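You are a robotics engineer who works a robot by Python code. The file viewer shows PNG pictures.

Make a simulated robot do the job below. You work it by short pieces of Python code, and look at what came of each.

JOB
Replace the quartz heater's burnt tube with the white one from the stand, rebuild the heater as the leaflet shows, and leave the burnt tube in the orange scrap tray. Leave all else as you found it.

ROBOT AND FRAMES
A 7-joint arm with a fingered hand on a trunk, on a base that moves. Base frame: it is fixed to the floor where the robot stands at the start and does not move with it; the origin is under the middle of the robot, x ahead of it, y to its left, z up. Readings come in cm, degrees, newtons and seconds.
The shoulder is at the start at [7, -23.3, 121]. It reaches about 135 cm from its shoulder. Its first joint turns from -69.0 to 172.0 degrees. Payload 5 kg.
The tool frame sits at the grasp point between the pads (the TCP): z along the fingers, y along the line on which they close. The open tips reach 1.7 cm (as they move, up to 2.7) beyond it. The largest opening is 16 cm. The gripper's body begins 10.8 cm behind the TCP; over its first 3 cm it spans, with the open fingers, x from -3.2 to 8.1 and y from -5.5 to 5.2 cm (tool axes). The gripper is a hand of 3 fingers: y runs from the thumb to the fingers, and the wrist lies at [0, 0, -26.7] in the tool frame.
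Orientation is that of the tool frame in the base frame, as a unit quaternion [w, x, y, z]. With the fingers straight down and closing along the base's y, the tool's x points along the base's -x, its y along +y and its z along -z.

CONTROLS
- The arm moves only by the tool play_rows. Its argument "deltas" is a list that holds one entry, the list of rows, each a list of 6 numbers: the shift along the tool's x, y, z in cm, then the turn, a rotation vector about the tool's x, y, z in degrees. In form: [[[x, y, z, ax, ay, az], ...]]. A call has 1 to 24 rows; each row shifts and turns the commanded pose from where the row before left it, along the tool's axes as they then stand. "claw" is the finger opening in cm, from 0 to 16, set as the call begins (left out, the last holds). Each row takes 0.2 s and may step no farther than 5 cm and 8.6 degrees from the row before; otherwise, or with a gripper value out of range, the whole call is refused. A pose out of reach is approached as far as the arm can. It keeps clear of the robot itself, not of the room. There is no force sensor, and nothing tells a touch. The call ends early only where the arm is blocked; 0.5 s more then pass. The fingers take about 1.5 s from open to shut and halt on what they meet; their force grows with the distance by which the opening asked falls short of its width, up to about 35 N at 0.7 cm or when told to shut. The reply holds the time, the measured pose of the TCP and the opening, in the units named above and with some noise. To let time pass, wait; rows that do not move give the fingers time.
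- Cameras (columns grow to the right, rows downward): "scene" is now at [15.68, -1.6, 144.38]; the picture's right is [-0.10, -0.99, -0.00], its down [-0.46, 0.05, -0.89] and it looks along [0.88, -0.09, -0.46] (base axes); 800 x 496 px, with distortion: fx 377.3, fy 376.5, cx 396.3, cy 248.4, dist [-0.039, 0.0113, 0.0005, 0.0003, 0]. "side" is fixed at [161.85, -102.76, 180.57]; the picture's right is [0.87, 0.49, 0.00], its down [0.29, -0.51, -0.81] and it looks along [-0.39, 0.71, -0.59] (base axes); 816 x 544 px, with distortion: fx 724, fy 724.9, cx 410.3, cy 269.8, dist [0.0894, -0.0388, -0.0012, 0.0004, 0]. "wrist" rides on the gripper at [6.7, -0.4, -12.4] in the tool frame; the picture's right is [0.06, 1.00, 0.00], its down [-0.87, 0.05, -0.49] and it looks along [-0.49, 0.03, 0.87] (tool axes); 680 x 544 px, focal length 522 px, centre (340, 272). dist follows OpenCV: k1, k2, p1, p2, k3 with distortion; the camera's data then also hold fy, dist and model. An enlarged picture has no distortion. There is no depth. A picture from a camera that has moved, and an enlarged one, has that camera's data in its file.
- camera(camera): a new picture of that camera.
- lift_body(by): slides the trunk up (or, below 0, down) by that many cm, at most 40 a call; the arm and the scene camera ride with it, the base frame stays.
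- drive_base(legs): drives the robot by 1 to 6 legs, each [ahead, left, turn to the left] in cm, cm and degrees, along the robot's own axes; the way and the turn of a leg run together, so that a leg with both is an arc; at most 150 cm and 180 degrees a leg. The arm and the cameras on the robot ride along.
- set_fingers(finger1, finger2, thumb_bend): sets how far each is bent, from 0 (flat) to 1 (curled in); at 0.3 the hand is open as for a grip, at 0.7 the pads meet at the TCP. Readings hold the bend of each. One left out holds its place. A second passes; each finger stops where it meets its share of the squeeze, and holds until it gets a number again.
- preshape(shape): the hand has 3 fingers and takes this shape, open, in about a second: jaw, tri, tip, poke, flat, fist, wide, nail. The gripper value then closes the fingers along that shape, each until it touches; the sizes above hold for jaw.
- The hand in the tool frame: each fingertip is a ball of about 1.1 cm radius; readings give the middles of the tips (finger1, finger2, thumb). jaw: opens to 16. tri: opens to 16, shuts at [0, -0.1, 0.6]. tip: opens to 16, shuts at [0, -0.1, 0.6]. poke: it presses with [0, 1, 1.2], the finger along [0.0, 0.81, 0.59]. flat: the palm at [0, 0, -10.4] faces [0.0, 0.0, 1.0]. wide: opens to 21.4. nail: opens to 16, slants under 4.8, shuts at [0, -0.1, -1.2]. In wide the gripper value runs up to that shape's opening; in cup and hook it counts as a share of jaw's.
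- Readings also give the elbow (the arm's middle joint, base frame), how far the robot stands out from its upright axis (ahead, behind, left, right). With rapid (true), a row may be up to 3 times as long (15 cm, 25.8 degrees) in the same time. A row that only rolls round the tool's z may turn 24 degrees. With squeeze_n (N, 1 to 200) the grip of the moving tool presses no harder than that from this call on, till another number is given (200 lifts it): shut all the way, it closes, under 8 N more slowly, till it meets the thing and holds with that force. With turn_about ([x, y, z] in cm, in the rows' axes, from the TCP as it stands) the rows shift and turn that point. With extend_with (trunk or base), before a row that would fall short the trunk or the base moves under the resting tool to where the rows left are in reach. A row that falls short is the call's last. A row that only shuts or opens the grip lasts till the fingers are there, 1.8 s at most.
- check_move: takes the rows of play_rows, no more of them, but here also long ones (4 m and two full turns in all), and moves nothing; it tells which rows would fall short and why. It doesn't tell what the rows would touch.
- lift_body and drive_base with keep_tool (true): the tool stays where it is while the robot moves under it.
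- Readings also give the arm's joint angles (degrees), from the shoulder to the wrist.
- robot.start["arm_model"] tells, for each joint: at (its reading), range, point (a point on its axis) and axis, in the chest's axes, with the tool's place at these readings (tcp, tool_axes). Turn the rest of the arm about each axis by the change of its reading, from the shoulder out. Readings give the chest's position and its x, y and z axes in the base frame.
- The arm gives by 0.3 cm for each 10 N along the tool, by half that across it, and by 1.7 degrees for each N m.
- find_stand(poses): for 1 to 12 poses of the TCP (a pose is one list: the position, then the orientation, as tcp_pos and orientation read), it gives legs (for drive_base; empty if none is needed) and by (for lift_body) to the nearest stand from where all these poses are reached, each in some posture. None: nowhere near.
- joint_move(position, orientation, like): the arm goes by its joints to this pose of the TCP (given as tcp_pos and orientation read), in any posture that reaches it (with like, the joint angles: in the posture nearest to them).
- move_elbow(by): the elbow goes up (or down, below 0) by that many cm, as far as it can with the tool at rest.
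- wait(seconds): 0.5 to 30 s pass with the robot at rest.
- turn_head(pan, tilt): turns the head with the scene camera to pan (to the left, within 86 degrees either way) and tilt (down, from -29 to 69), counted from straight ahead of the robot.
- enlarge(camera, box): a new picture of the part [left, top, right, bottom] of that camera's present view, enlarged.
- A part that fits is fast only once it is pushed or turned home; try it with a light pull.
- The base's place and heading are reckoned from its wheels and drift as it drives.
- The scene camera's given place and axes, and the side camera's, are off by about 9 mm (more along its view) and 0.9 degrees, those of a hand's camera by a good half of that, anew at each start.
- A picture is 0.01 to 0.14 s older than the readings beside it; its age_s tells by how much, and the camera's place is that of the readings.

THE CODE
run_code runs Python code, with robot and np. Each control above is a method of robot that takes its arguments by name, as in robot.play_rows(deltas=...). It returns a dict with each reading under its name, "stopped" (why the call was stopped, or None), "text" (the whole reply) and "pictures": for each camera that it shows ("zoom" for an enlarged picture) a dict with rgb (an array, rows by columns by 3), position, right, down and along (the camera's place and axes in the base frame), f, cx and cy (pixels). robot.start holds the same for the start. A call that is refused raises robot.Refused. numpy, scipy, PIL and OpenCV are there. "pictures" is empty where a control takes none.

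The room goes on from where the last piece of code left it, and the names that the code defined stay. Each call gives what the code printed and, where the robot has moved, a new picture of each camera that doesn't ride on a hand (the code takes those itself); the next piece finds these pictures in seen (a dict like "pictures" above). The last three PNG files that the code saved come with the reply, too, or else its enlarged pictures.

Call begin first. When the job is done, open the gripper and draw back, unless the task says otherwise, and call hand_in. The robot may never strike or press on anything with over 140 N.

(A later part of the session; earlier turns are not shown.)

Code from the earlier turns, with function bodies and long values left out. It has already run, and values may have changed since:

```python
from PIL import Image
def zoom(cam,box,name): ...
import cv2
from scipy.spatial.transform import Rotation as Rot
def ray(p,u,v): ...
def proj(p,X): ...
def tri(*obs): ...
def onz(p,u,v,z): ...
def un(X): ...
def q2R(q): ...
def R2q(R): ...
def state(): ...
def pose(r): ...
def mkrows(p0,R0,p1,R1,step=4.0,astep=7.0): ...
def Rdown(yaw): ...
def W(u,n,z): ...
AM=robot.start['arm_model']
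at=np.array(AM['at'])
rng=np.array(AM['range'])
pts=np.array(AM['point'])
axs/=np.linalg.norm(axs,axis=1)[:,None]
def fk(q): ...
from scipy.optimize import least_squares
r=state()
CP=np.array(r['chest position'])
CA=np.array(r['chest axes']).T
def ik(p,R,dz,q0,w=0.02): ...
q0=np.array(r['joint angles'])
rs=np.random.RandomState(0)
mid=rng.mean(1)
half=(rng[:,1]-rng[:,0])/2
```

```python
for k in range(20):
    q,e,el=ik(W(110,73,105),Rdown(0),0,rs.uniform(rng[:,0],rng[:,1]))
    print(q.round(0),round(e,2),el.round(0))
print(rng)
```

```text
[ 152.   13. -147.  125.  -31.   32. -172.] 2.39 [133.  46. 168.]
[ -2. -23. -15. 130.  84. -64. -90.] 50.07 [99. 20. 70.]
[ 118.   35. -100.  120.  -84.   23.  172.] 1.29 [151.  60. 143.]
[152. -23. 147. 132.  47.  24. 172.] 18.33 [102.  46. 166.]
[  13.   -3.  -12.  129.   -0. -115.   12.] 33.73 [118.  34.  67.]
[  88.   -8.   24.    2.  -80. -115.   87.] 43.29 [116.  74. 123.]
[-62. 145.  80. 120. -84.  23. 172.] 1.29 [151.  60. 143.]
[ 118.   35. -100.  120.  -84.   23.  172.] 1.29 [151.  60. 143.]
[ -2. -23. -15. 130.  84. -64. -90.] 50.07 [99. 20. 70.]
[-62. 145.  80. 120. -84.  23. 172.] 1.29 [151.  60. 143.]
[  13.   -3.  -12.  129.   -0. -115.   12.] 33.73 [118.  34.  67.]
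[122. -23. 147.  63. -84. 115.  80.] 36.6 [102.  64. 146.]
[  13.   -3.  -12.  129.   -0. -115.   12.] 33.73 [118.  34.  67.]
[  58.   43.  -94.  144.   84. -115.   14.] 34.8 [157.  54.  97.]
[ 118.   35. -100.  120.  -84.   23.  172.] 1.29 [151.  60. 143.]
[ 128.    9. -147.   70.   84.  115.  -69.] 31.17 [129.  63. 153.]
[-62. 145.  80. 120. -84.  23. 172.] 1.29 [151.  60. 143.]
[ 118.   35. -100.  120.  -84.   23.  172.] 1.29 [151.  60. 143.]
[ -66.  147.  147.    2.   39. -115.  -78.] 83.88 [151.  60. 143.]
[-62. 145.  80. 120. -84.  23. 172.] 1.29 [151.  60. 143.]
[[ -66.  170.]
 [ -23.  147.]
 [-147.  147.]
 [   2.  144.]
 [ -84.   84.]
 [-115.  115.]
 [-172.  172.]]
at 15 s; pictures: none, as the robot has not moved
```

```python
def fkf(q):
    R=np.eye(3);t=np.zeros(3);P=[];A=[]
    for i in range(7):
        P.append(R@pts[i]+t);A.append(R@axs[i])
        Ri=cv2.Rodrigues(axs[i]*np.radians(q[i]-at[i]))[0]
        t=t+R@(pts[i]-Ri@pts[i]);R=R@Ri
    return R@np.array(AM['tcp'])+t, R@TA, np.array(P),np.array(A)
TA=Rot.from_matrix(np.array(AM['tool_axes']).T).as_matrix()
def ikc(pc,Rc,q0,it=60):
    q=np.array(q0,float)
    for k in range(it):
        a,b,P,A=fkf(q)
        e=np.r_[pc-a,50*cv2.Rodrigues(Rc@b.T)[0].ravel()]
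        J=np.vstack([np.cross(A,a-P).T,50*A.T])*np.pi/180
        Jp=J.T@np.linalg.inv(J@J.T+1e-3*np.eye(6))
        x=(q-mid)/half
        g=-x**7/half*900
        dq=Jp@e+(np.eye(7)-Jp@J)@np.clip(g,-5,5)*(k<it-5)
        dq*=min(1,15/np.abs(dq).max())
        q=q+dq
    return q,np.linalg.norm(e),P[3],np.abs((q-mid)/half).max()
def evalstand(bu,bn,hd,dz,yaw,q0,T):
    Rb=Rot.from_euler('z',47.8+hd,degrees=True).as_matrix();cp=W(bu,bn,120.9+dz)
    out=[]
    for t in T:
        q,e,el,m=ikc(Rb.T@(W(*t)-cp),Rb.T@Rdown(yaw),q0)
        out.append((m+e,q,un(Rb@el+cp)));q0=q
    return out
T=[(110,73,105),(110,73,122),(135,60,78),(88,66,92),(75,73,82)]
res=[]
for bu in (70,85,98):
 for hd in (-30,0,30,60):
  for dz in (0,15,30):
   for yaw in (0,180):
    for nm,q0 in (('lo',[100,40,-90,110,-70,30,150 if yaw==0 else -30]),('hi',[-40,135,50,110,-70,30,150 if yaw==0 else -30])):
        o=evalstand(bu,10,hd,dz,yaw,q0,T)
        res.append((max(x[0] for x in o),bu,hd,dz,yaw,nm,o))
res.sort(key=lambda x:x[0])
for x in res[:25]: print(np.round(x[0],2),x[1:6],[round(y[0],2) for y in x[6]],x[6][0][1].round(0),x[6][0][2].round(0))
print()
for x in [x for x in res if x[4]==0][:10]: print(np.round(x[0],2),x[1:6],[round(y[0],2) for y in x[6]],x[6][0][1].round(0),x[6][0][2].round(0))
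```

```text
0.82 (98, 0, 30, 180, 'lo') [np.float64(0.81), np.float64(0.82), np.float64(0.72), np.float64(0.8), np.float64(0.78)] [ 101.   32. -119.  118.  -65.   -2.   -7.] [148.  65. 159.]
0.82 (98, 0, 15, 180, 'lo') [np.float64(0.82), np.float64(0.82), np.float64(0.79), np.float64(0.79), np.float64(0.79)] [ 118.   32. -120.  122.  -65.   12.   -4.] [148.  61. 158.]
0.82 (70, -30, 30, 180, 'lo') [np.float64(0.81), np.float64(0.82), np.float64(0.74), np.float64(0.8), np.float64(0.82)] [ 100.   20. -119.   99.  -64.    6.  -42.] [134.  42. 159.]
0.82 (70, 30, 30, 180, 'lo') [np.float64(0.78), np.float64(0.81), np.float64(0.66), np.float64(0.82), np.float64(0.75)] [ 54. 106. -78. 125. -66.  -5. -40.] [139.  47. 159.]
0.83 (70, -30, 15, 180, 'lo') [np.float64(0.82), np.float64(0.83), np.float64(0.78), np.float64(0.79), np.float64(0.83)] [ 115.   20. -120.  103.  -64.   18.  -39.] [132.  39. 157.]
0.85 (85, 0, 30, 180, 'lo') [np.float64(0.82), np.float64(0.85), np.float64(0.7), np.float64(0.81), np.float64(0.78)] [ 102.   46. -120.  119.  -67.   -3.  -20.] [146.  58. 158.]
0.86 (70, -30, 0, 180, 'lo') [np.float64(0.83), np.float64(0.86), np.float64(0.82), np.float64(0.77), np.float64(0.82)] [ 128.   19. -122.  102.  -65.   32.  -40.] [128.  35. 153.]
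0.86 (85, 0, 15, 180, 'lo') [np.float64(0.84), np.float64(0.86), np.float64(0.77), np.float64(0.81), np.float64(0.8)] [ 120.   45. -124.  123.  -69.   11.  -16.] [146.  54. 155.]
0.87 (98, 0, 0, 180, 'lo') [np.float64(0.82), np.float64(0.84), np.float64(0.87), np.float64(0.77), np.float64(0.78)] [ 133.   32. -121.  121.  -66.   28.   -5.] [147.  54. 153.]
0.89 (70, 0, 30, 180, 'lo') [np.float64(0.83), np.float64(0.89), np.float64(0.7), np.float64(0.79), np.float64(0.77)] [ 102.   61. -120.  115.  -70.   -3.  -37.] [140.  47. 156.]
0.9 (98, 30, 15, 180, 'hi') [np.float64(0.9), np.float64(0.88), np.float64(0.85), np.float64(0.84), np.float64(0.8)] [-27. 123.  14. 137. -58.   9.   2.] [146.  65. 163.]
0.91 (98, 30, 30, 180, 'hi') [np.float64(0.85), np.float64(0.91), np.float64(0.66), np.float64(0.81), np.float64(0.76)] [-48. 124.  15. 133. -47.  -6.  -1.] [141.  73. 170.]
0.91 (70, -30, 30, 0, 'lo') [np.float64(0.8), np.float64(0.82), np.float64(0.73), np.float64(0.91), np.float64(0.87)] [  99.   20. -117.   99.  -65.    5.  137.] [134.  42. 158.]
0.94 (85, 0, 0, 180, 'lo') [np.float64(0.86), np.float64(0.89), np.float64(0.94), np.float64(0.79), np.float64(0.79)] [ 136.   43. -127.  122.  -71.   26.  -18.] [144.  48. 151.]
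0.95 (70, -30, 15, 0, 'lo') [np.float64(0.82), np.float64(0.82), np.float64(0.78), np.float64(0.95), np.float64(0.93)] [ 114.   20. -119.  103.  -65.   18.  140.] [132.  39. 156.]
0.97 (70, 0, 30, 0, 'lo') [np.float64(0.84), np.float64(0.89), np.float64(0.7), np.float64(0.97), np.float64(0.94)] [ 101.   61. -119.  115.  -70.   -3.  143.] [140.  47. 155.]
0.97 (85, -30, 30, 0, 'lo') [np.float64(0.88), np.float64(0.9), np.float64(0.74), np.float64(0.96), np.float64(0.97)] [  99.   10. -115.  102.  -65.    4.  151.] [141.  49. 158.]
0.97 (70, -30, 0, 0, 'lo') [np.float64(0.82), np.float64(0.85), np.float64(0.82), np.float64(0.97), np.float64(0.97)] [ 127.   19. -121.  102.  -66.   31.  139.] [128.  35. 152.]
0.97 (70, 30, 30, 0, 'lo') [np.float64(0.81), np.float64(0.84), np.float64(0.69), np.float64(0.97), np.float64(0.97)] [ 55. 106. -79. 125. -66.  -5. 140.] [139.  47. 159.]
0.98 (98, 30, 0, 180, 'hi') [np.float64(0.88), np.float64(0.87), np.float64(0.98), np.float64(0.89), np.float64(0.82)] [ -9. 128.  14. 136. -63.  27.   0.] [148.  57. 156.]
0.98 (85, -30, 30, 180, 'lo') [np.float64(0.8), np.float64(0.79), np.float64(0.75), np.float64(0.83), np.float64(0.98)] [ 101.    9. -117.  102.  -62.    6.  -28.] [140.  50. 160.]
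0.98 (70, 0, 15, 180, 'lo') [np.float64(0.88), np.float64(0.98), np.float64(0.75), np.float64(0.82), np.float64(0.8)] [ 124.   59. -129.  119.  -74.   10.  -34.] [140.  44. 152.]
0.98 (85, -30, 0, 180, 'lo') [np.float64(0.79), np.float64(0.8), np.float64(0.82), np.float64(0.8), np.float64(0.98)] [ 128.   10. -116.  105.  -62.   32.  -25.] [136.  40. 155.]
0.99 (85, -30, 15, 180, 'lo') [np.float64(0.79), np.float64(0.79), np.float64(0.79), np.float64(0.83), np.float64(0.99)] [ 115.    9. -117.  106.  -62.   18.  -25.] [139.  46. 159.]
1.01 (98, 60, 15, 180, 'lo') [np.float64(1.0), np.float64(0.97), np.float64(0.91), np.float64(1.01), np.float64(0.85)] [ 44. 130. -65. 144. -60.   7.  -8.] [146.  61. 161.]

0.91 (70, -30, 30, 0, 'lo') [np.float64(0.8), np.float64(0.82), np.float64(0.73), np.float64(0.91), np.float64(0.87)] [  99.   20. -117.   99.  -65.    5.  137.] [134.  42. 158.]
0.95 (70, -30, 15, 0, 'lo') [np.float64(0.82), np.float64(0.82), np.float64(0.78), np.float64(0.95), np.float64(0.93)] [ 114.   20. -119.  103.  -65.   18.  140.] [132.  39. 156.]
0.97 (70, 0, 30, 0, 'lo') [np.float64(0.84), np.float64(0.89), np.float64(0.7), np.float64(0.97), np.float64(0.94)] [ 101.   61. -119.  115.  -70.   -3.  143.] [140.  47. 155.]
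0.97 (85, -30, 30, 0, 'lo') [np.float64(0.88), np.float64(0.9), np.float64(0.74), np.float64(0.96), np.float64(0.97)] [  99.   10. -115.  102.  -65.    4.  151.] [141.  49. 158.]
0.97 (70, -30, 0, 0, 'lo') [np.float64(0.82), np.float64(0.85), np.float64(0.82), np.float64(0.97), np.float64(0.97)] [ 127.   19. -121.  102.  -66.   31.  139.] [128.  35. 152.]
0.97 (70, 30, 30, 0, 'lo') [np.float64(0.81), np.float64(0.84), np.float64(0.69), np.float64(0.97), np.float64(0.97)] [ 55. 106. -79. 125. -66.  -5. 140.] [139.  47. 159.]
1.01 (85, -30, 15, 0, 'lo') [np.float64(0.9), np.float64(0.89), np.float64(0.78), np.float64(1.01), np.float64(0.98)] [ 113.   10. -114.  106.  -65.   17.  155.] [140.  46. 157.]
1.01 (70, 0, 15, 0, 'lo') [np.float64(0.89), np.float64(0.99), np.float64(0.75), np.float64(1.01), np.float64(1.01)] [ 123.   59. -128.  119.  -75.   10.  146.] [140.  44. 151.]
1.03 (85, -30, 0, 0, 'lo') [np.float64(0.89), np.float64(0.86), np.float64(0.81), np.float64(1.03), np.float64(1.0)] [ 126.   11. -113.  105.  -65.   31.  154.] [137.  40. 153.]
1.04 (70, 30, 15, 0, 'lo') [np.float64(0.86), np.float64(0.83), np.float64(0.7), np.float64(1.03), np.float64(1.04)] [ 41. 115. -52. 130. -72.   9. 143.] [138.  43. 153.]
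at 15 s; pictures: none, as the robot has not moved
```

```python
r=robot.lift_body(by=22);print(r['text'])
CP=np.array(r['chest position']);CA=np.array(r['chest axes']).T
qa=np.array(r['joint angles'])
def ikw(p,R,q0): return ikc(CA.T@(p-CP),CA.T@R,q0)
for t in [(125,75,140),(140,70,135),(150,60,135)]:
    qb,e,el,m=ikw(W(*t),Rdown(180),[110,32,-119,118,-65,5,-7]);print(t,qb.round(0),e,m)
    for s in np.linspace(0,1,6):
        a,b,P,A=fkf(qa+(qb-qa)*s);print('   ',un(CA@a+CP).round(0),un(CA@P[3]+CP).round(0),un(CA@b[:,2]).round(1))
```

```text
time: 18.2
tcp_pos: [143.43, -29.24, 147.8]
orientation: [-0.002, -0.397, 0.918, 0.0]
finger_gap: 16.03
shape: jaw
bend: [0.3, 0.3, 0.3]
fingertips: [[1.52, 9.01, 0.55], [-1.51, 8.94, 0.62], [-0.03, -9.2, 0.48]]
joint angles: [-21.2, 146.8, 42.1, 110.8, -71.6, 48.9, 61.5]
elbow: [136.44, -73.49, 186.73]
trunk travel left (down, up): [-82.0, 12.0]
robot x, y, heading: [79.9, -57.66, 46.7]
stands out: [70.7, 28.0, 28.0, 62.4]
chest position: [80.67, -57.83, 142.88]
chest axes: [[0.6843, 0.7292, -0.003], [-0.7292, 0.6843, 0.0037], [0.0048, -0.0003, 1.0]]
head pan, tilt: [-15.1, 47.9]
(125, 75, 140) [ 149.   39. -131.  115.  -74.   40.  -25.] 1.6831393500511485e-12 0.8885710104349834
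    [125.  74. 148.] [151.  37. 187.] [ 0.  0. -1.]
    [153.  65. 150.] [167.  13. 176.] [-0.2  0.2 -0.9]
    [155.  64. 137.] [176.  11. 153.] [-0.6  0.3 -0.8]
    [138.  71. 131.] [177.  28. 143.] [-0.7  0.1 -0.7]
    [122.  74. 133.] [169.  45. 156.] [-0.5 -0.1 -0.8]
    [125.  75. 140.] [155.  43. 181.] [-0. -0. -1.]
(140, 70, 135) [ 145.   58. -125.  119.  -90.   29.  -39.] 1.4520543741363075e-12 1.0735782217516459
    [125.  74. 148.] [151.  37. 187.] [ 0.  0. -1.]
    [153.  64. 152.] [165.  13. 179.] [-0.1  0.2 -1. ]
    [161.  58. 139.] [174.   6. 159.] [-0.4  0.3 -0.9]
    [151.  64. 129.] [178.  17. 145.] [-0.6  0.2 -0.8]
    [139.  69. 128.] [175.  33. 149.] [-0.4 -0.  -0.9]
    [140.  70. 135.] [168.  37. 168.] [-0. -0. -1.]
(150, 60, 135) [ 139.   75. -108.  124. -110.   26.  -49.] 1.3563717509200411e-12 1.3084601789477666
    [125.  74. 148.] [151.  37. 187.] [ 0.  0. -1.]
    [152.  62. 154.] [162.  13. 181.] [-0.   0.2 -1. ]
    [163.  52. 144.] [171.   2. 164.] [-0.2  0.2 -0.9]
    [159.  53. 132.] [177.   7. 148.] [-0.4  0.2 -0.9]
    [151.  58. 130.] [178.  20. 145.] [-0.3  0.1 -0.9]
    [150.  60. 135.] [175.  29. 156.] [-0. -0. -1.]
at 18 s; pictures: scene, side
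```

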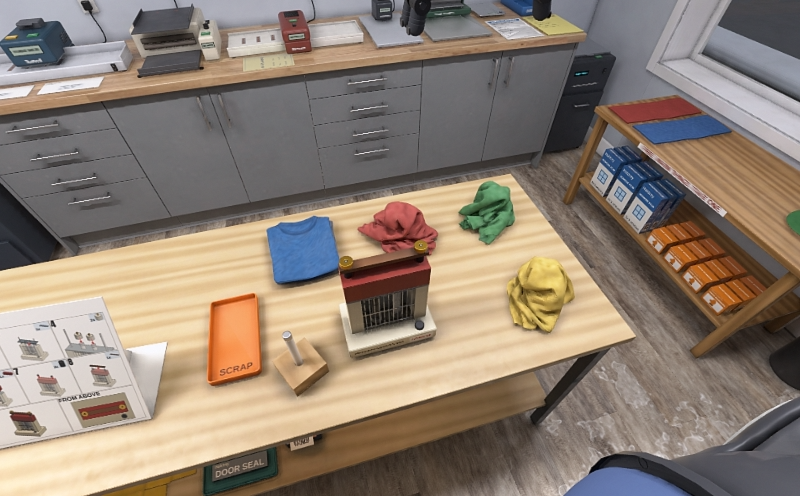

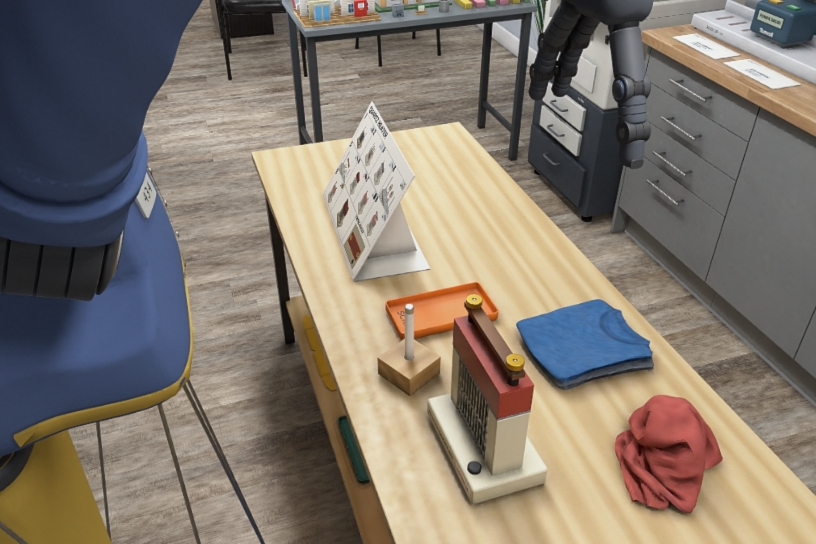

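```python
p=W(120,75,135);R=Rdown(180)
qb,e,el,m=ikw(p,R,[110,32,-119,118,-65,5,-7]);print(qb,m)
try:
    r=robot.joint_move(position=[float(x) for x in p],orientation=[float(x) for x in R2q(R)],like=[float(x) for x in qb]);print(r['text'])
except robot.Refused as e: print('refused',e)
r=robot.camera(camera='wrist');Image.fromarray(r['pictures']['wrist']['rgb']).save('w.png')
```

```text
[ 142.59   36.76 -126.13  117.7   -70.5    35.14  -17.24] 0.8580124781606542
refused it found no way there; nothing moved
at 18 s; pictures: scene, side, w.png
```

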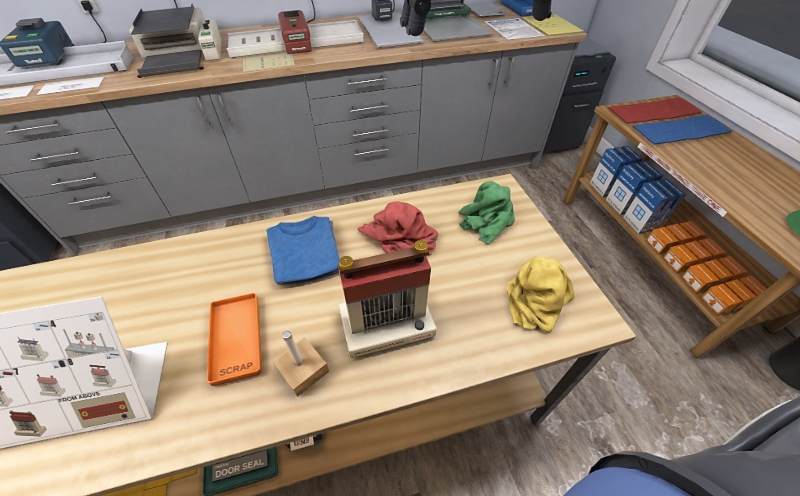

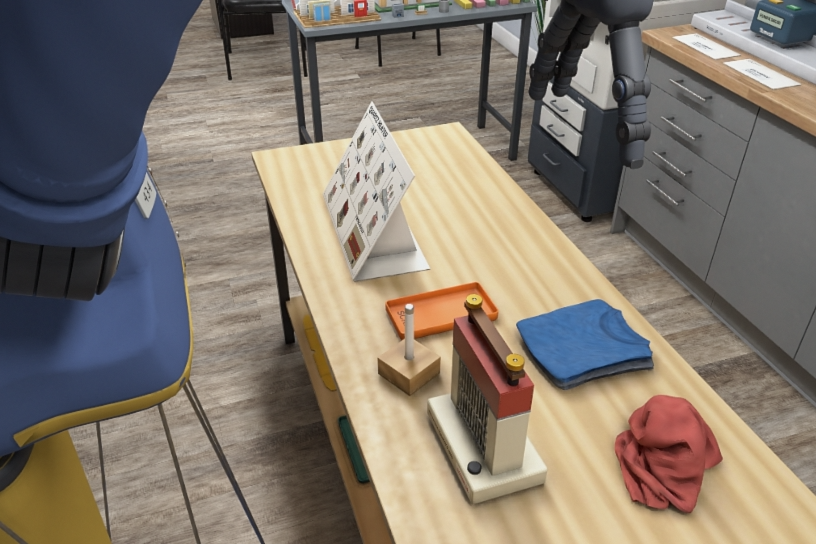

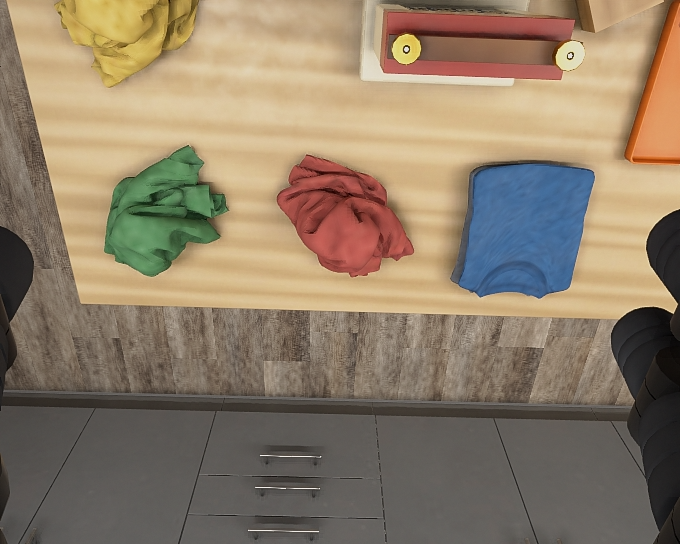

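```python
for s in np.linspace(0,1,6)[1:]:
    q=qa+(qb-qa)*s
    a,b,P,A=fkf(q)
    pp=CA@a+CP;RR=CA@b
    if s==1: pp,RR=p,R
    try:
        r=robot.joint_move(position=[float(x) for x in pp],orientation=[float(x) for x in R2q(RR)],like=[float(x) for x in q])
        print(q.round(0),r['joint angles'],un(np.array(r['tcp_pos'])),r['stopped'],r['chest position'])
    except robot.Refused as e: print('refused',s,e);break
r=robot.camera(camera='wrist');Image.fromarray(r['pictures']['wrist']['rgb']).save('w.png')
```

```text
[ 12. 125.   8. 112. -71.  46.  46.] [11.6, 124.7, 9.6, 112.9, -71.9, 46.1, 46.7] [151.93  65.58 149.63] None [80.86, -58.05, 142.82]
[ 44. 103. -25. 114. -71.  43.  30.] [43.2, 103.4, -23.7, 114.5, -70.4, 43.7, 31.3] [153.69  64.62 136.31] None [80.79, -58.15, 142.81]
[ 77.  81. -59. 115. -71.  41.  14.] [69.3, 79.9, -50.3, 115.9, -72.3, 39.2, 14.6] [135.58  71.83 129.91] None [81.03, -57.99, 144.01]
[110.  59. -92. 116. -71.  38.  -1.] [108.7, 58.9, -91.1, 117.3, -70.6, 37.1, -0.2] [118.25  73.98 130.69] None [80.91, -57.78, 143.59]
[ 143.   37. -126.  118.  -71.   35.  -17.] [141.1, 37.4, -124.0, 118.7, -71.7, 33.7, -16.0] [120.14  75.07 134.94] None [80.72, -57.74, 143.88]
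at 35 s; pictures: scene, side, w.png
```

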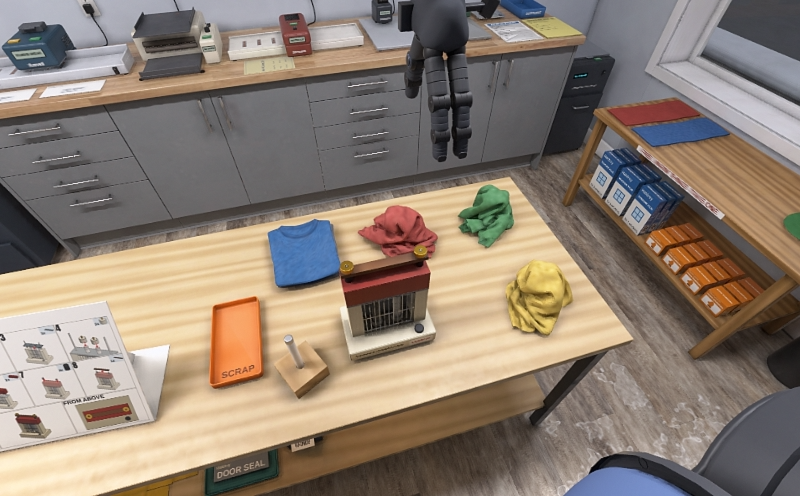

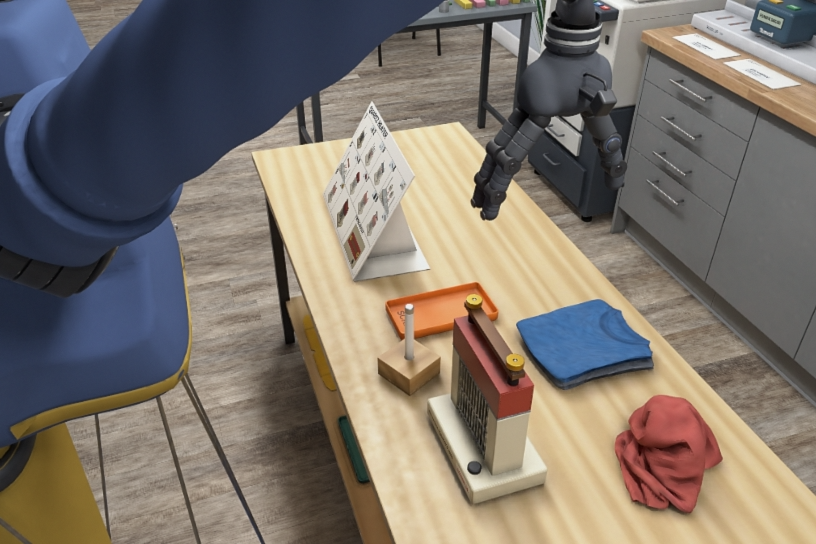

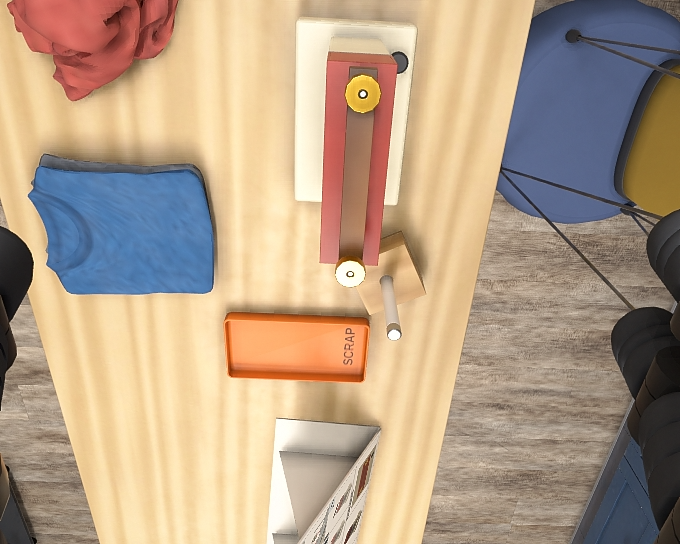

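```python
last={}
def rows_call(rows,**kw):
    r=robot.play_rows(deltas=[rows],**kw)
    if r['stopped']: print('STOPPED:',r['stopped'])
    last['r']=r
    return r
Z=[0.,0,0,0,0,0]
def claw(g,n=1,**kw):
    return rows_call([Z]*n,claw=float(g),**kw)
def save(p,name): Image.fromarray(p['rgb']).save(name)
def cam(c): return robot.camera(camera=c)['pictures'][c]
ims=[]
for sh in ['jaw','tri','tip','nail']:
    r=robot.preshape(shape=sh)
    for g in (6,3,1.5,0):
        r=claw(g);print(sh,g,r['finger_gap'],r['fingertips'],r['bend'],r['time'])
        if g==1.5:
            w=cam('wrist');z=robot.enlarge(camera='side',box=[470,110,670,260])['pictures']['zoom']
            z2=robot.enlarge(camera='scene',box=[380,50,490,170])['pictures']['zoom']
            ims.append(np.vstack([cv2.resize(w['rgb'],(500,400)),cv2.resize(z['rgb'],(500,333)),cv2.resize(z2['rgb'][:,150:650],(500,499))]))
Image.fromarray(np.hstack(ims)).save('a.png')
print(r['pictures'].keys())
```

```text
jaw 6 5.33 [[1.43, 3.47, 0.56], [-1.44, 3.51, 0.64], [-0.02, -3.7, 0.37]] [0.58, 0.58, 0.56] 38.4
jaw 3 2.8 [[1.44, 2.47, 0.58], [-1.46, 2.45, 0.66], [0.03, -2.59, 0.6]] [0.63, 0.63, 0.63] 39.8
jaw 1.5 1.37 [[1.4, 1.73, 0.73], [-1.52, 1.68, 0.7], [0.0, -1.89, 0.45]] [0.67, 0.67, 0.66] 41.1
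jaw 0 0.02 [[1.48, 0.43, 0.5], [-1.52, 0.38, 0.53], [-0.03, -0.56, 0.31]] [0.72, 0.72, 0.71] 42.2
tri 6 5.98 [[1.47, 4.01, 0.64], [-1.6, 4.09, 0.59], [0.01, -4.2, 0.48]] [0.55, 0.55, 0.55] 45.5
tri 3 3.06 [[1.49, 2.44, 0.65], [-1.52, 2.46, 0.63], [-0.09, -2.58, 0.36]] [0.63, 0.63, 0.63] 46.7
tri 1.5 1.54 [[1.49, 1.78, 0.62], [-1.5, 1.67, 0.63], [0.04, -1.91, 0.57]] [0.67, 0.67, 0.66] 48.1
tri 0 0.0 [[1.52, 0.45, 0.52], [-1.45, 0.48, 0.54], [0.07, -0.53, 0.3]] [0.72, 0.72, 0.71] 49.4
tip 6 5.8 [[1.48, 4.02, 0.5], [-1.53, 3.84, 0.58], [0.01, -4.12, 0.59]] [0.56, 0.56, 0.55] 52.8
tip 3 2.83 [[1.47, 2.38, 0.55], [-1.54, 2.32, 0.61], [0.0, -2.29, 0.36]] [0.64, 0.64, 0.63] 54.0
tip 1.5 1.55 [[1.49, 1.66, 0.6], [-1.49, 1.6, 0.64], [-0.07, -1.82, 0.36]] [0.67, 0.67, 0.66] 55.3
tip 0 0.0 [[1.54, 0.59, 0.54], [-1.51, 0.61, 0.45], [-0.01, -0.59, 0.29]] [0.72, 0.72, 0.72] 56.6
nail 6 6.07 [[1.47, 3.76, -0.22], [-1.48, 3.73, -0.3], [0.06, -4.11, -0.13]] [0.58, 0.58, 0.46] 60.0
nail 3 3.06 [[1.51, 2.51, -1.18], [-1.45, 2.49, -1.19], [-0.12, -2.83, -1.28]] [0.68, 0.68, 0.53] 61.3
nail 1.5 1.26 [[1.54, 1.51, -1.32], [-1.5, 1.41, -1.26], [0.02, -1.64, -1.47]] [0.73, 0.73, 0.59] 62.6
nail 0 0.0 [[1.54, 0.5, -1.25], [-1.52, 0.5, -1.34], [0.04, -0.76, -1.51]] [0.76, 0.76, 0.86] 63.7
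dict_keys([])
at 64 s; pictures: scene, side, a.png
```

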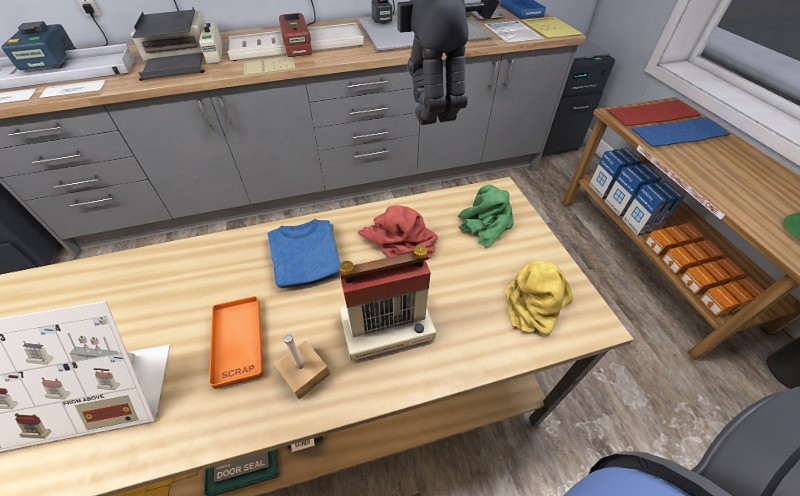

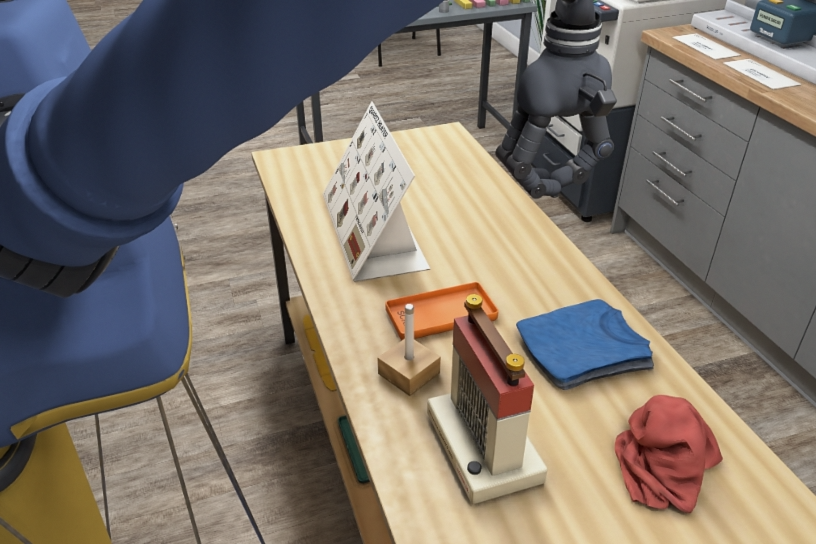

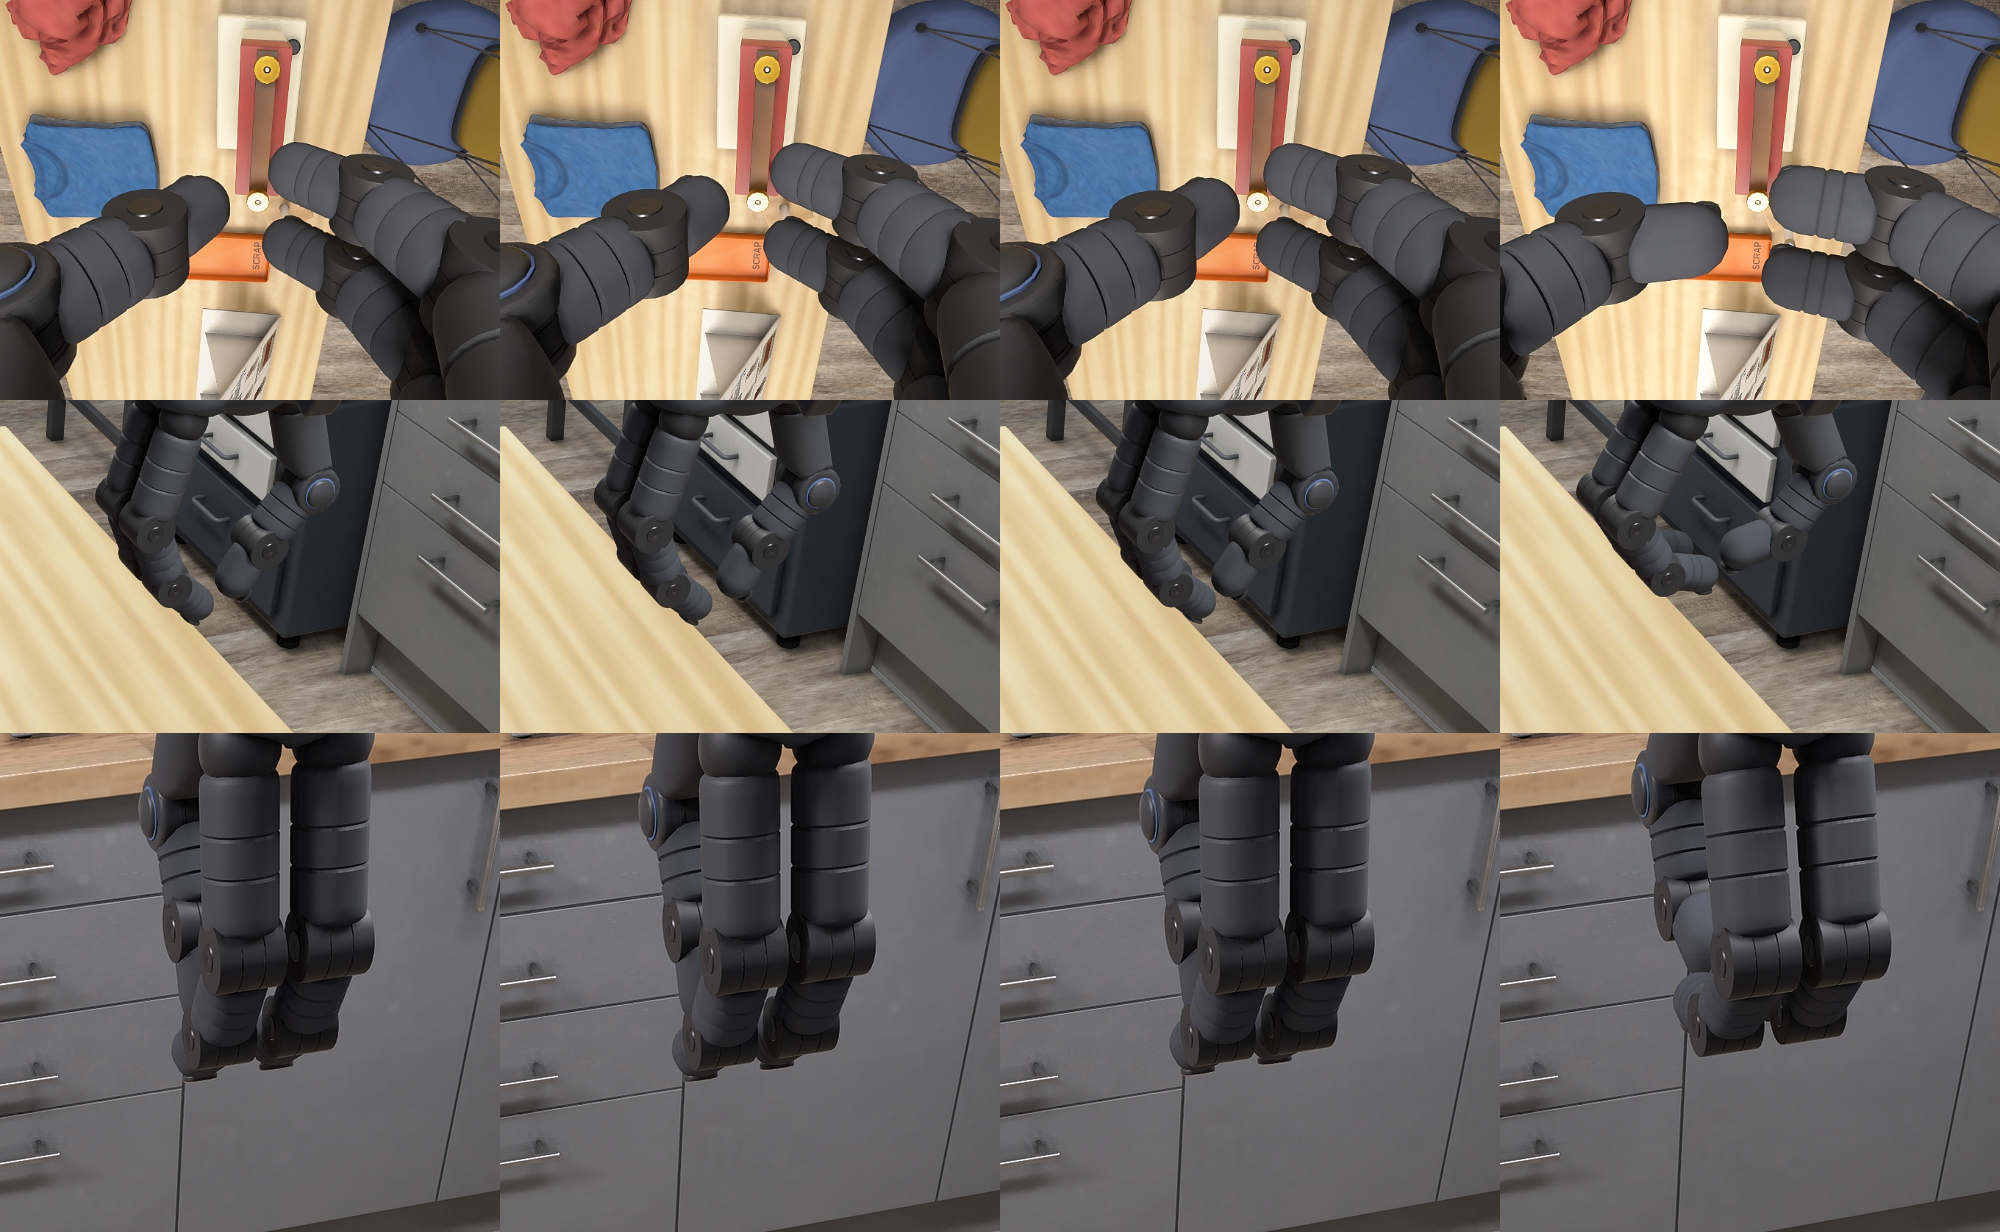

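```python
def cur():
    return pose(last['r'])
def move(p,R=None,step=4.0,astep=7.0,refine=1,tol=0.04,**kw):
    p=np.array(p,float)
    p0,R0=cur()
    if R is None: R=RD
    rows=mkrows(p0,R0,p,R,step,astep)
    for i in range(0,len(rows),24):
        r=rows_call(rows[i:i+24],**kw)
        if r['stopped']: return r
    for k in range(refine):
        p0,R0=cur()
        if np.linalg.norm(p0-p)<tol and np.degrees(np.linalg.norm(Rot.from_matrix(R0.T@R).as_rotvec()))<0.2: break
        r=rows_call(mkrows(p0,R0,p,R,step,astep))
        if r['stopped']: return r
    return r
def info(r=None):
    r=r or last['r'];p,R=pose(r)
    e=Rot.from_matrix(R@RD.T).as_rotvec()
    print('t',r['time'],'unz',un(p),'rot',np.degrees(un(e)),'gap',r['finger_gap'],'tips',r['fingertips'],'q',np.round(r['joint angles']).astype(int))
RD=Rdown(180)
r=robot.preshape(shape='jaw');last['r']=r
views=[]
for t in [(114,73,124),(120,73,116),(112,73,114),(113,77,116),(113,69,116)]:
    r=move(W(*t));info()
    views.append((cam('wrist'),pose(r)))
Image.fromarray(np.vstack([np.hstack([v[0]['rgb'] for v in views[:3]]),np.hstack([v[0]['rgb'] for v in views[2:]])])).save('a.png')
```

```text
t 66.4 unz [114.07  72.97 124.15] rot [0.11 0.04 0.37] gap 15.8 tips [[1.44, 9.13, 0.57], [-1.54, 9.02, 0.61], [0.02, -9.24, 0.38]] q [ 132   34 -123  124  -65   24   -5]
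t 68.0 unz [119.94  73.01 115.97] rot [ 0.07  0.15 -0.25] gap 15.8 tips [[1.44, 9.13, 0.57], [-1.54, 9.02, 0.61], [0.02, -9.24, 0.38]] q [ 126   40 -125  126  -66   15  -10]
t 69.9 unz [111.91  73.1  113.98] rot [-0.28 -0.23  0.26] gap 15.8 tips [[1.44, 9.13, 0.57], [-1.54, 9.02, 0.61], [0.02, -9.24, 0.38]] q [ 121   32 -122  124  -64   14   -3]
t 71.2 unz [113.12  76.91 116.06] rot [0.07 0.15 0.48] gap 15.8 tips [[1.44, 9.13, 0.57], [-1.54, 9.02, 0.61], [0.02, -9.24, 0.38]] q [ 122   32 -122  120  -66   17   -8]
t 74.0 unz [112.96  69.15 115.84] rot [ 0.11  0.04 -0.1 ] gap 15.8 tips [[1.44, 9.13, 0.57], [-1.54, 9.02, 0.61], [0.02, -9.24, 0.38]] q [ 124   34 -120  130  -65   14    1]
at 74 s; pictures: scene, side
```

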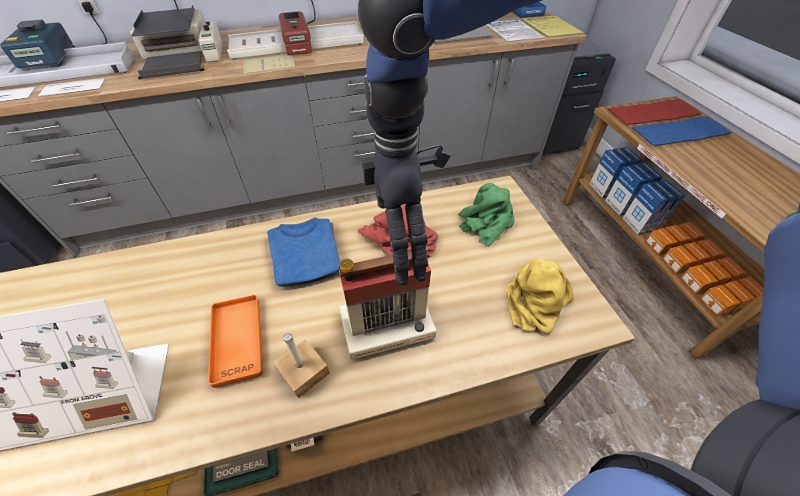

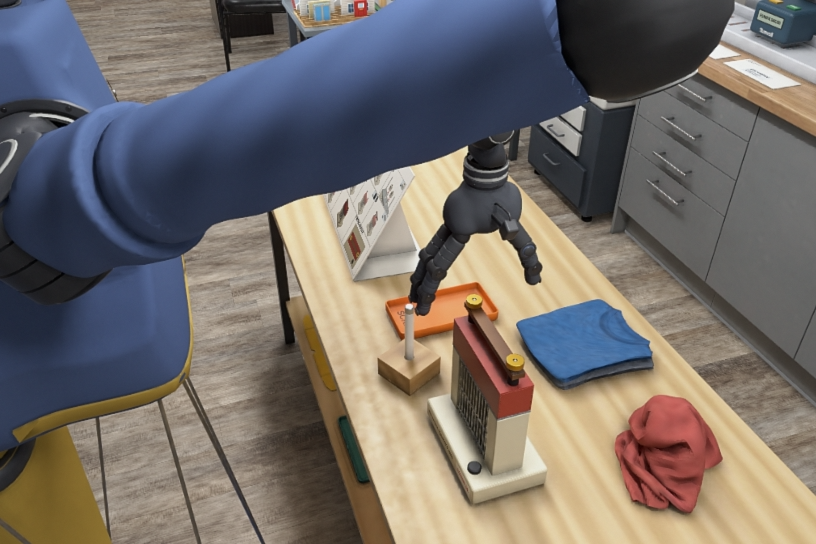

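View /workdir/runs/start0/a.png

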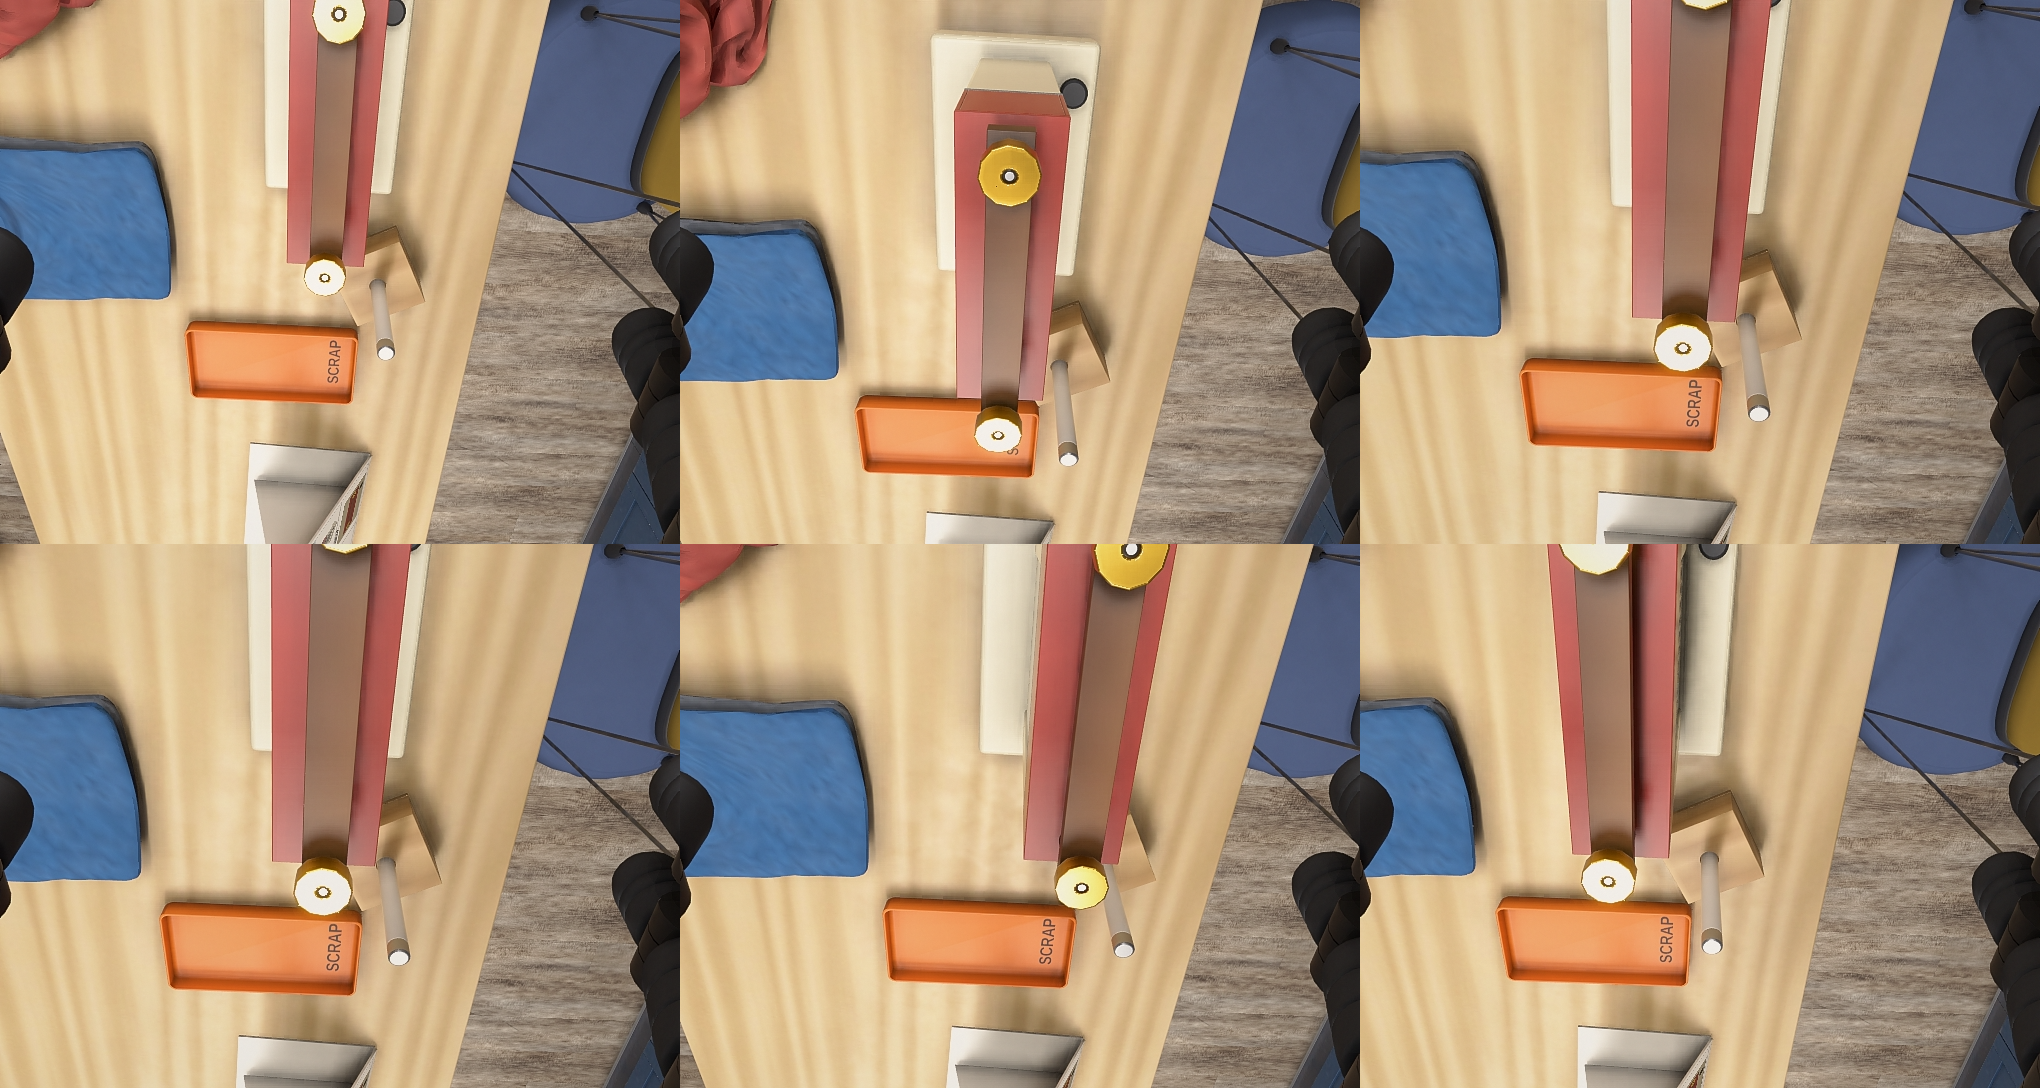

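```python
A,e=tri((views[0][0],325,278),(views[1][0],318,435),(views[2][0],323,348),(views[3][0],401,344),(views[4][0],248,337));print(un(A),e)
B,e=tri((views[0][0],339,14),(views[1][0],329,176),(views[3][0],451,5));print(un(B),e)
Tt,e=tri((views[0][0],386,353),(views[1][0],389,459),(views[2][0],399,413),(views[3][0],444,406),(views[4][0],352,402));print(un(Tt),e)
def zoomat(c,X,half,p=None):
    p=p or cam(c);u,v=proj(p,X);H,Wd=p['rgb'].shape[:2]
    hw=half*Wd/H
    u=np.clip(u,hw,Wd-hw);v=np.clip(v,half,H-half)
    return robot.enlarge(camera=c,box=[int(round(u-hw)),int(round(v-half)),int(round(u+hw)),int(round(v+half))])['pictures']['zoom']
r=move(W(119,73,112),refine=0);info()
for k in range(3):
    last['r']=state();info()
for k in range(4):
    rows_call([[0.05,0,0,0,0,0]]);info()
for k in range(4):
    rows_call([[-0.05,0,0,0,0,0]]);info()
save(zoomat('wrist',B,50),'b.png')
save(zoomat('wrist',A,46),'c.png')
```

```text
[103.74  73.37 107.01] [0.04, 0.09, 0.06, 0.08, 0.03]
[119.18  73.49 107.07] [0.06, 0.07, 0.03]
[89.3  66.88 95.99] [0.08, 0.13, 0.09, 0.07, 0.02]
t 75.1 unz [119.04  72.85 112.05] rot [-0.15  0.07 -0.14] gap 15.8 tips [[1.44, 9.13, 0.57], [-1.54, 9.02, 0.61], [0.02, -9.24, 0.38]] q [ 122   39 -125  126  -65   12   -9]
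t 75.6 unz [119.07  72.88 112.06] rot [ 0.    0.   -0.25] gap 15.8 tips [[1.44, 9.13, 0.57], [-1.54, 9.02, 0.61], [0.02, -9.24, 0.38]] q [ 122   39 -125  126  -65   12   -9]
t 76.1 unz [119.04  72.96 112.22] rot [ 0.    0.   -0.25] gap 15.8 tips [[1.44, 9.13, 0.57], [-1.54, 9.02, 0.61], [0.02, -9.24, 0.38]] q [ 122   38 -125  126  -65   12   -9]
t 76.6 unz [119.04  72.96 112.22] rot [ 0.    0.   -0.25] gap 15.8 tips [[1.44, 9.13, 0.57], [-1.54, 9.02, 0.61], [0.02, -9.24, 0.38]] q [ 122   39 -125  126  -65   12   -9]
t 77.0 unz [119.01  72.92 112.09] rot [ 0.    0.   -0.25] gap 15.8 tips [[1.44, 9.13, 0.57], [-1.54, 9.02, 0.61], [0.02, -9.24, 0.38]] q [ 122   39 -125  126  -65   12   -9]
t 77.3 unz [119.01  72.92 112.09] rot [ 0.    0.   -0.25] gap 15.8 tips [[1.44, 9.13, 0.57], [-1.54, 9.02, 0.61], [0.02, -9.24, 0.38]] q [ 122   39 -125  126  -65   12   -9]
t 77.7 unz [119.27  72.91 112.22] rot [ 0.    0.   -0.25] gap 15.8 tips [[1.44, 9.13, 0.57], [-1.54, 9.02, 0.61], [0.02, -9.24, 0.38]] q [ 122   39 -125  126  -65   12   -9]
t 78.3 unz [119.21  72.93 112.06] rot [ 0.    0.   -0.25] gap 15.8 tips [[1.44, 9.13, 0.57], [-1.54, 9.02, 0.61], [0.02, -9.24, 0.38]] q [ 122   39 -125  126  -65   12   -9]
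t 78.8 unz [119.09  72.96 111.96] rot [ 0.    0.   -0.25] gap 15.8 tips [[1.44, 9.13, 0.57], [-1.54, 9.02, 0.61], [0.02, -9.24, 0.38]] q [ 122   39 -125  126  -65   12   -9]
t 79.1 unz [119.11  72.95 111.96] rot [ 0.    0.   -0.25] gap 15.8 tips [[1.44, 9.13, 0.57], [-1.54, 9.02, 0.61], [0.02, -9.24, 0.38]] q [ 122   39 -125  126  -65   12   -9]
t 79.4 unz [119.11  72.95 111.97] rot [ 0.    0.   -0.25] gap 15.8 tips [[1.44, 9.13, 0.57], [-1.54, 9.02, 0.61], [0.02, -9.24, 0.38]] q [ 122   39 -125  126  -65   12   -9]
t 79.8 unz [119.01  72.93 112.18] rot [ 0.    0.   -0.25] gap 15.8 tips [[1.44, 9.13, 0.57], [-1.54, 9.02, 0.61], [0.02, -9.24, 0.38]] q [ 122   39 -125  126  -65   12   -9]
at 80 s; pictures: scene, side, b.png, c.png
```

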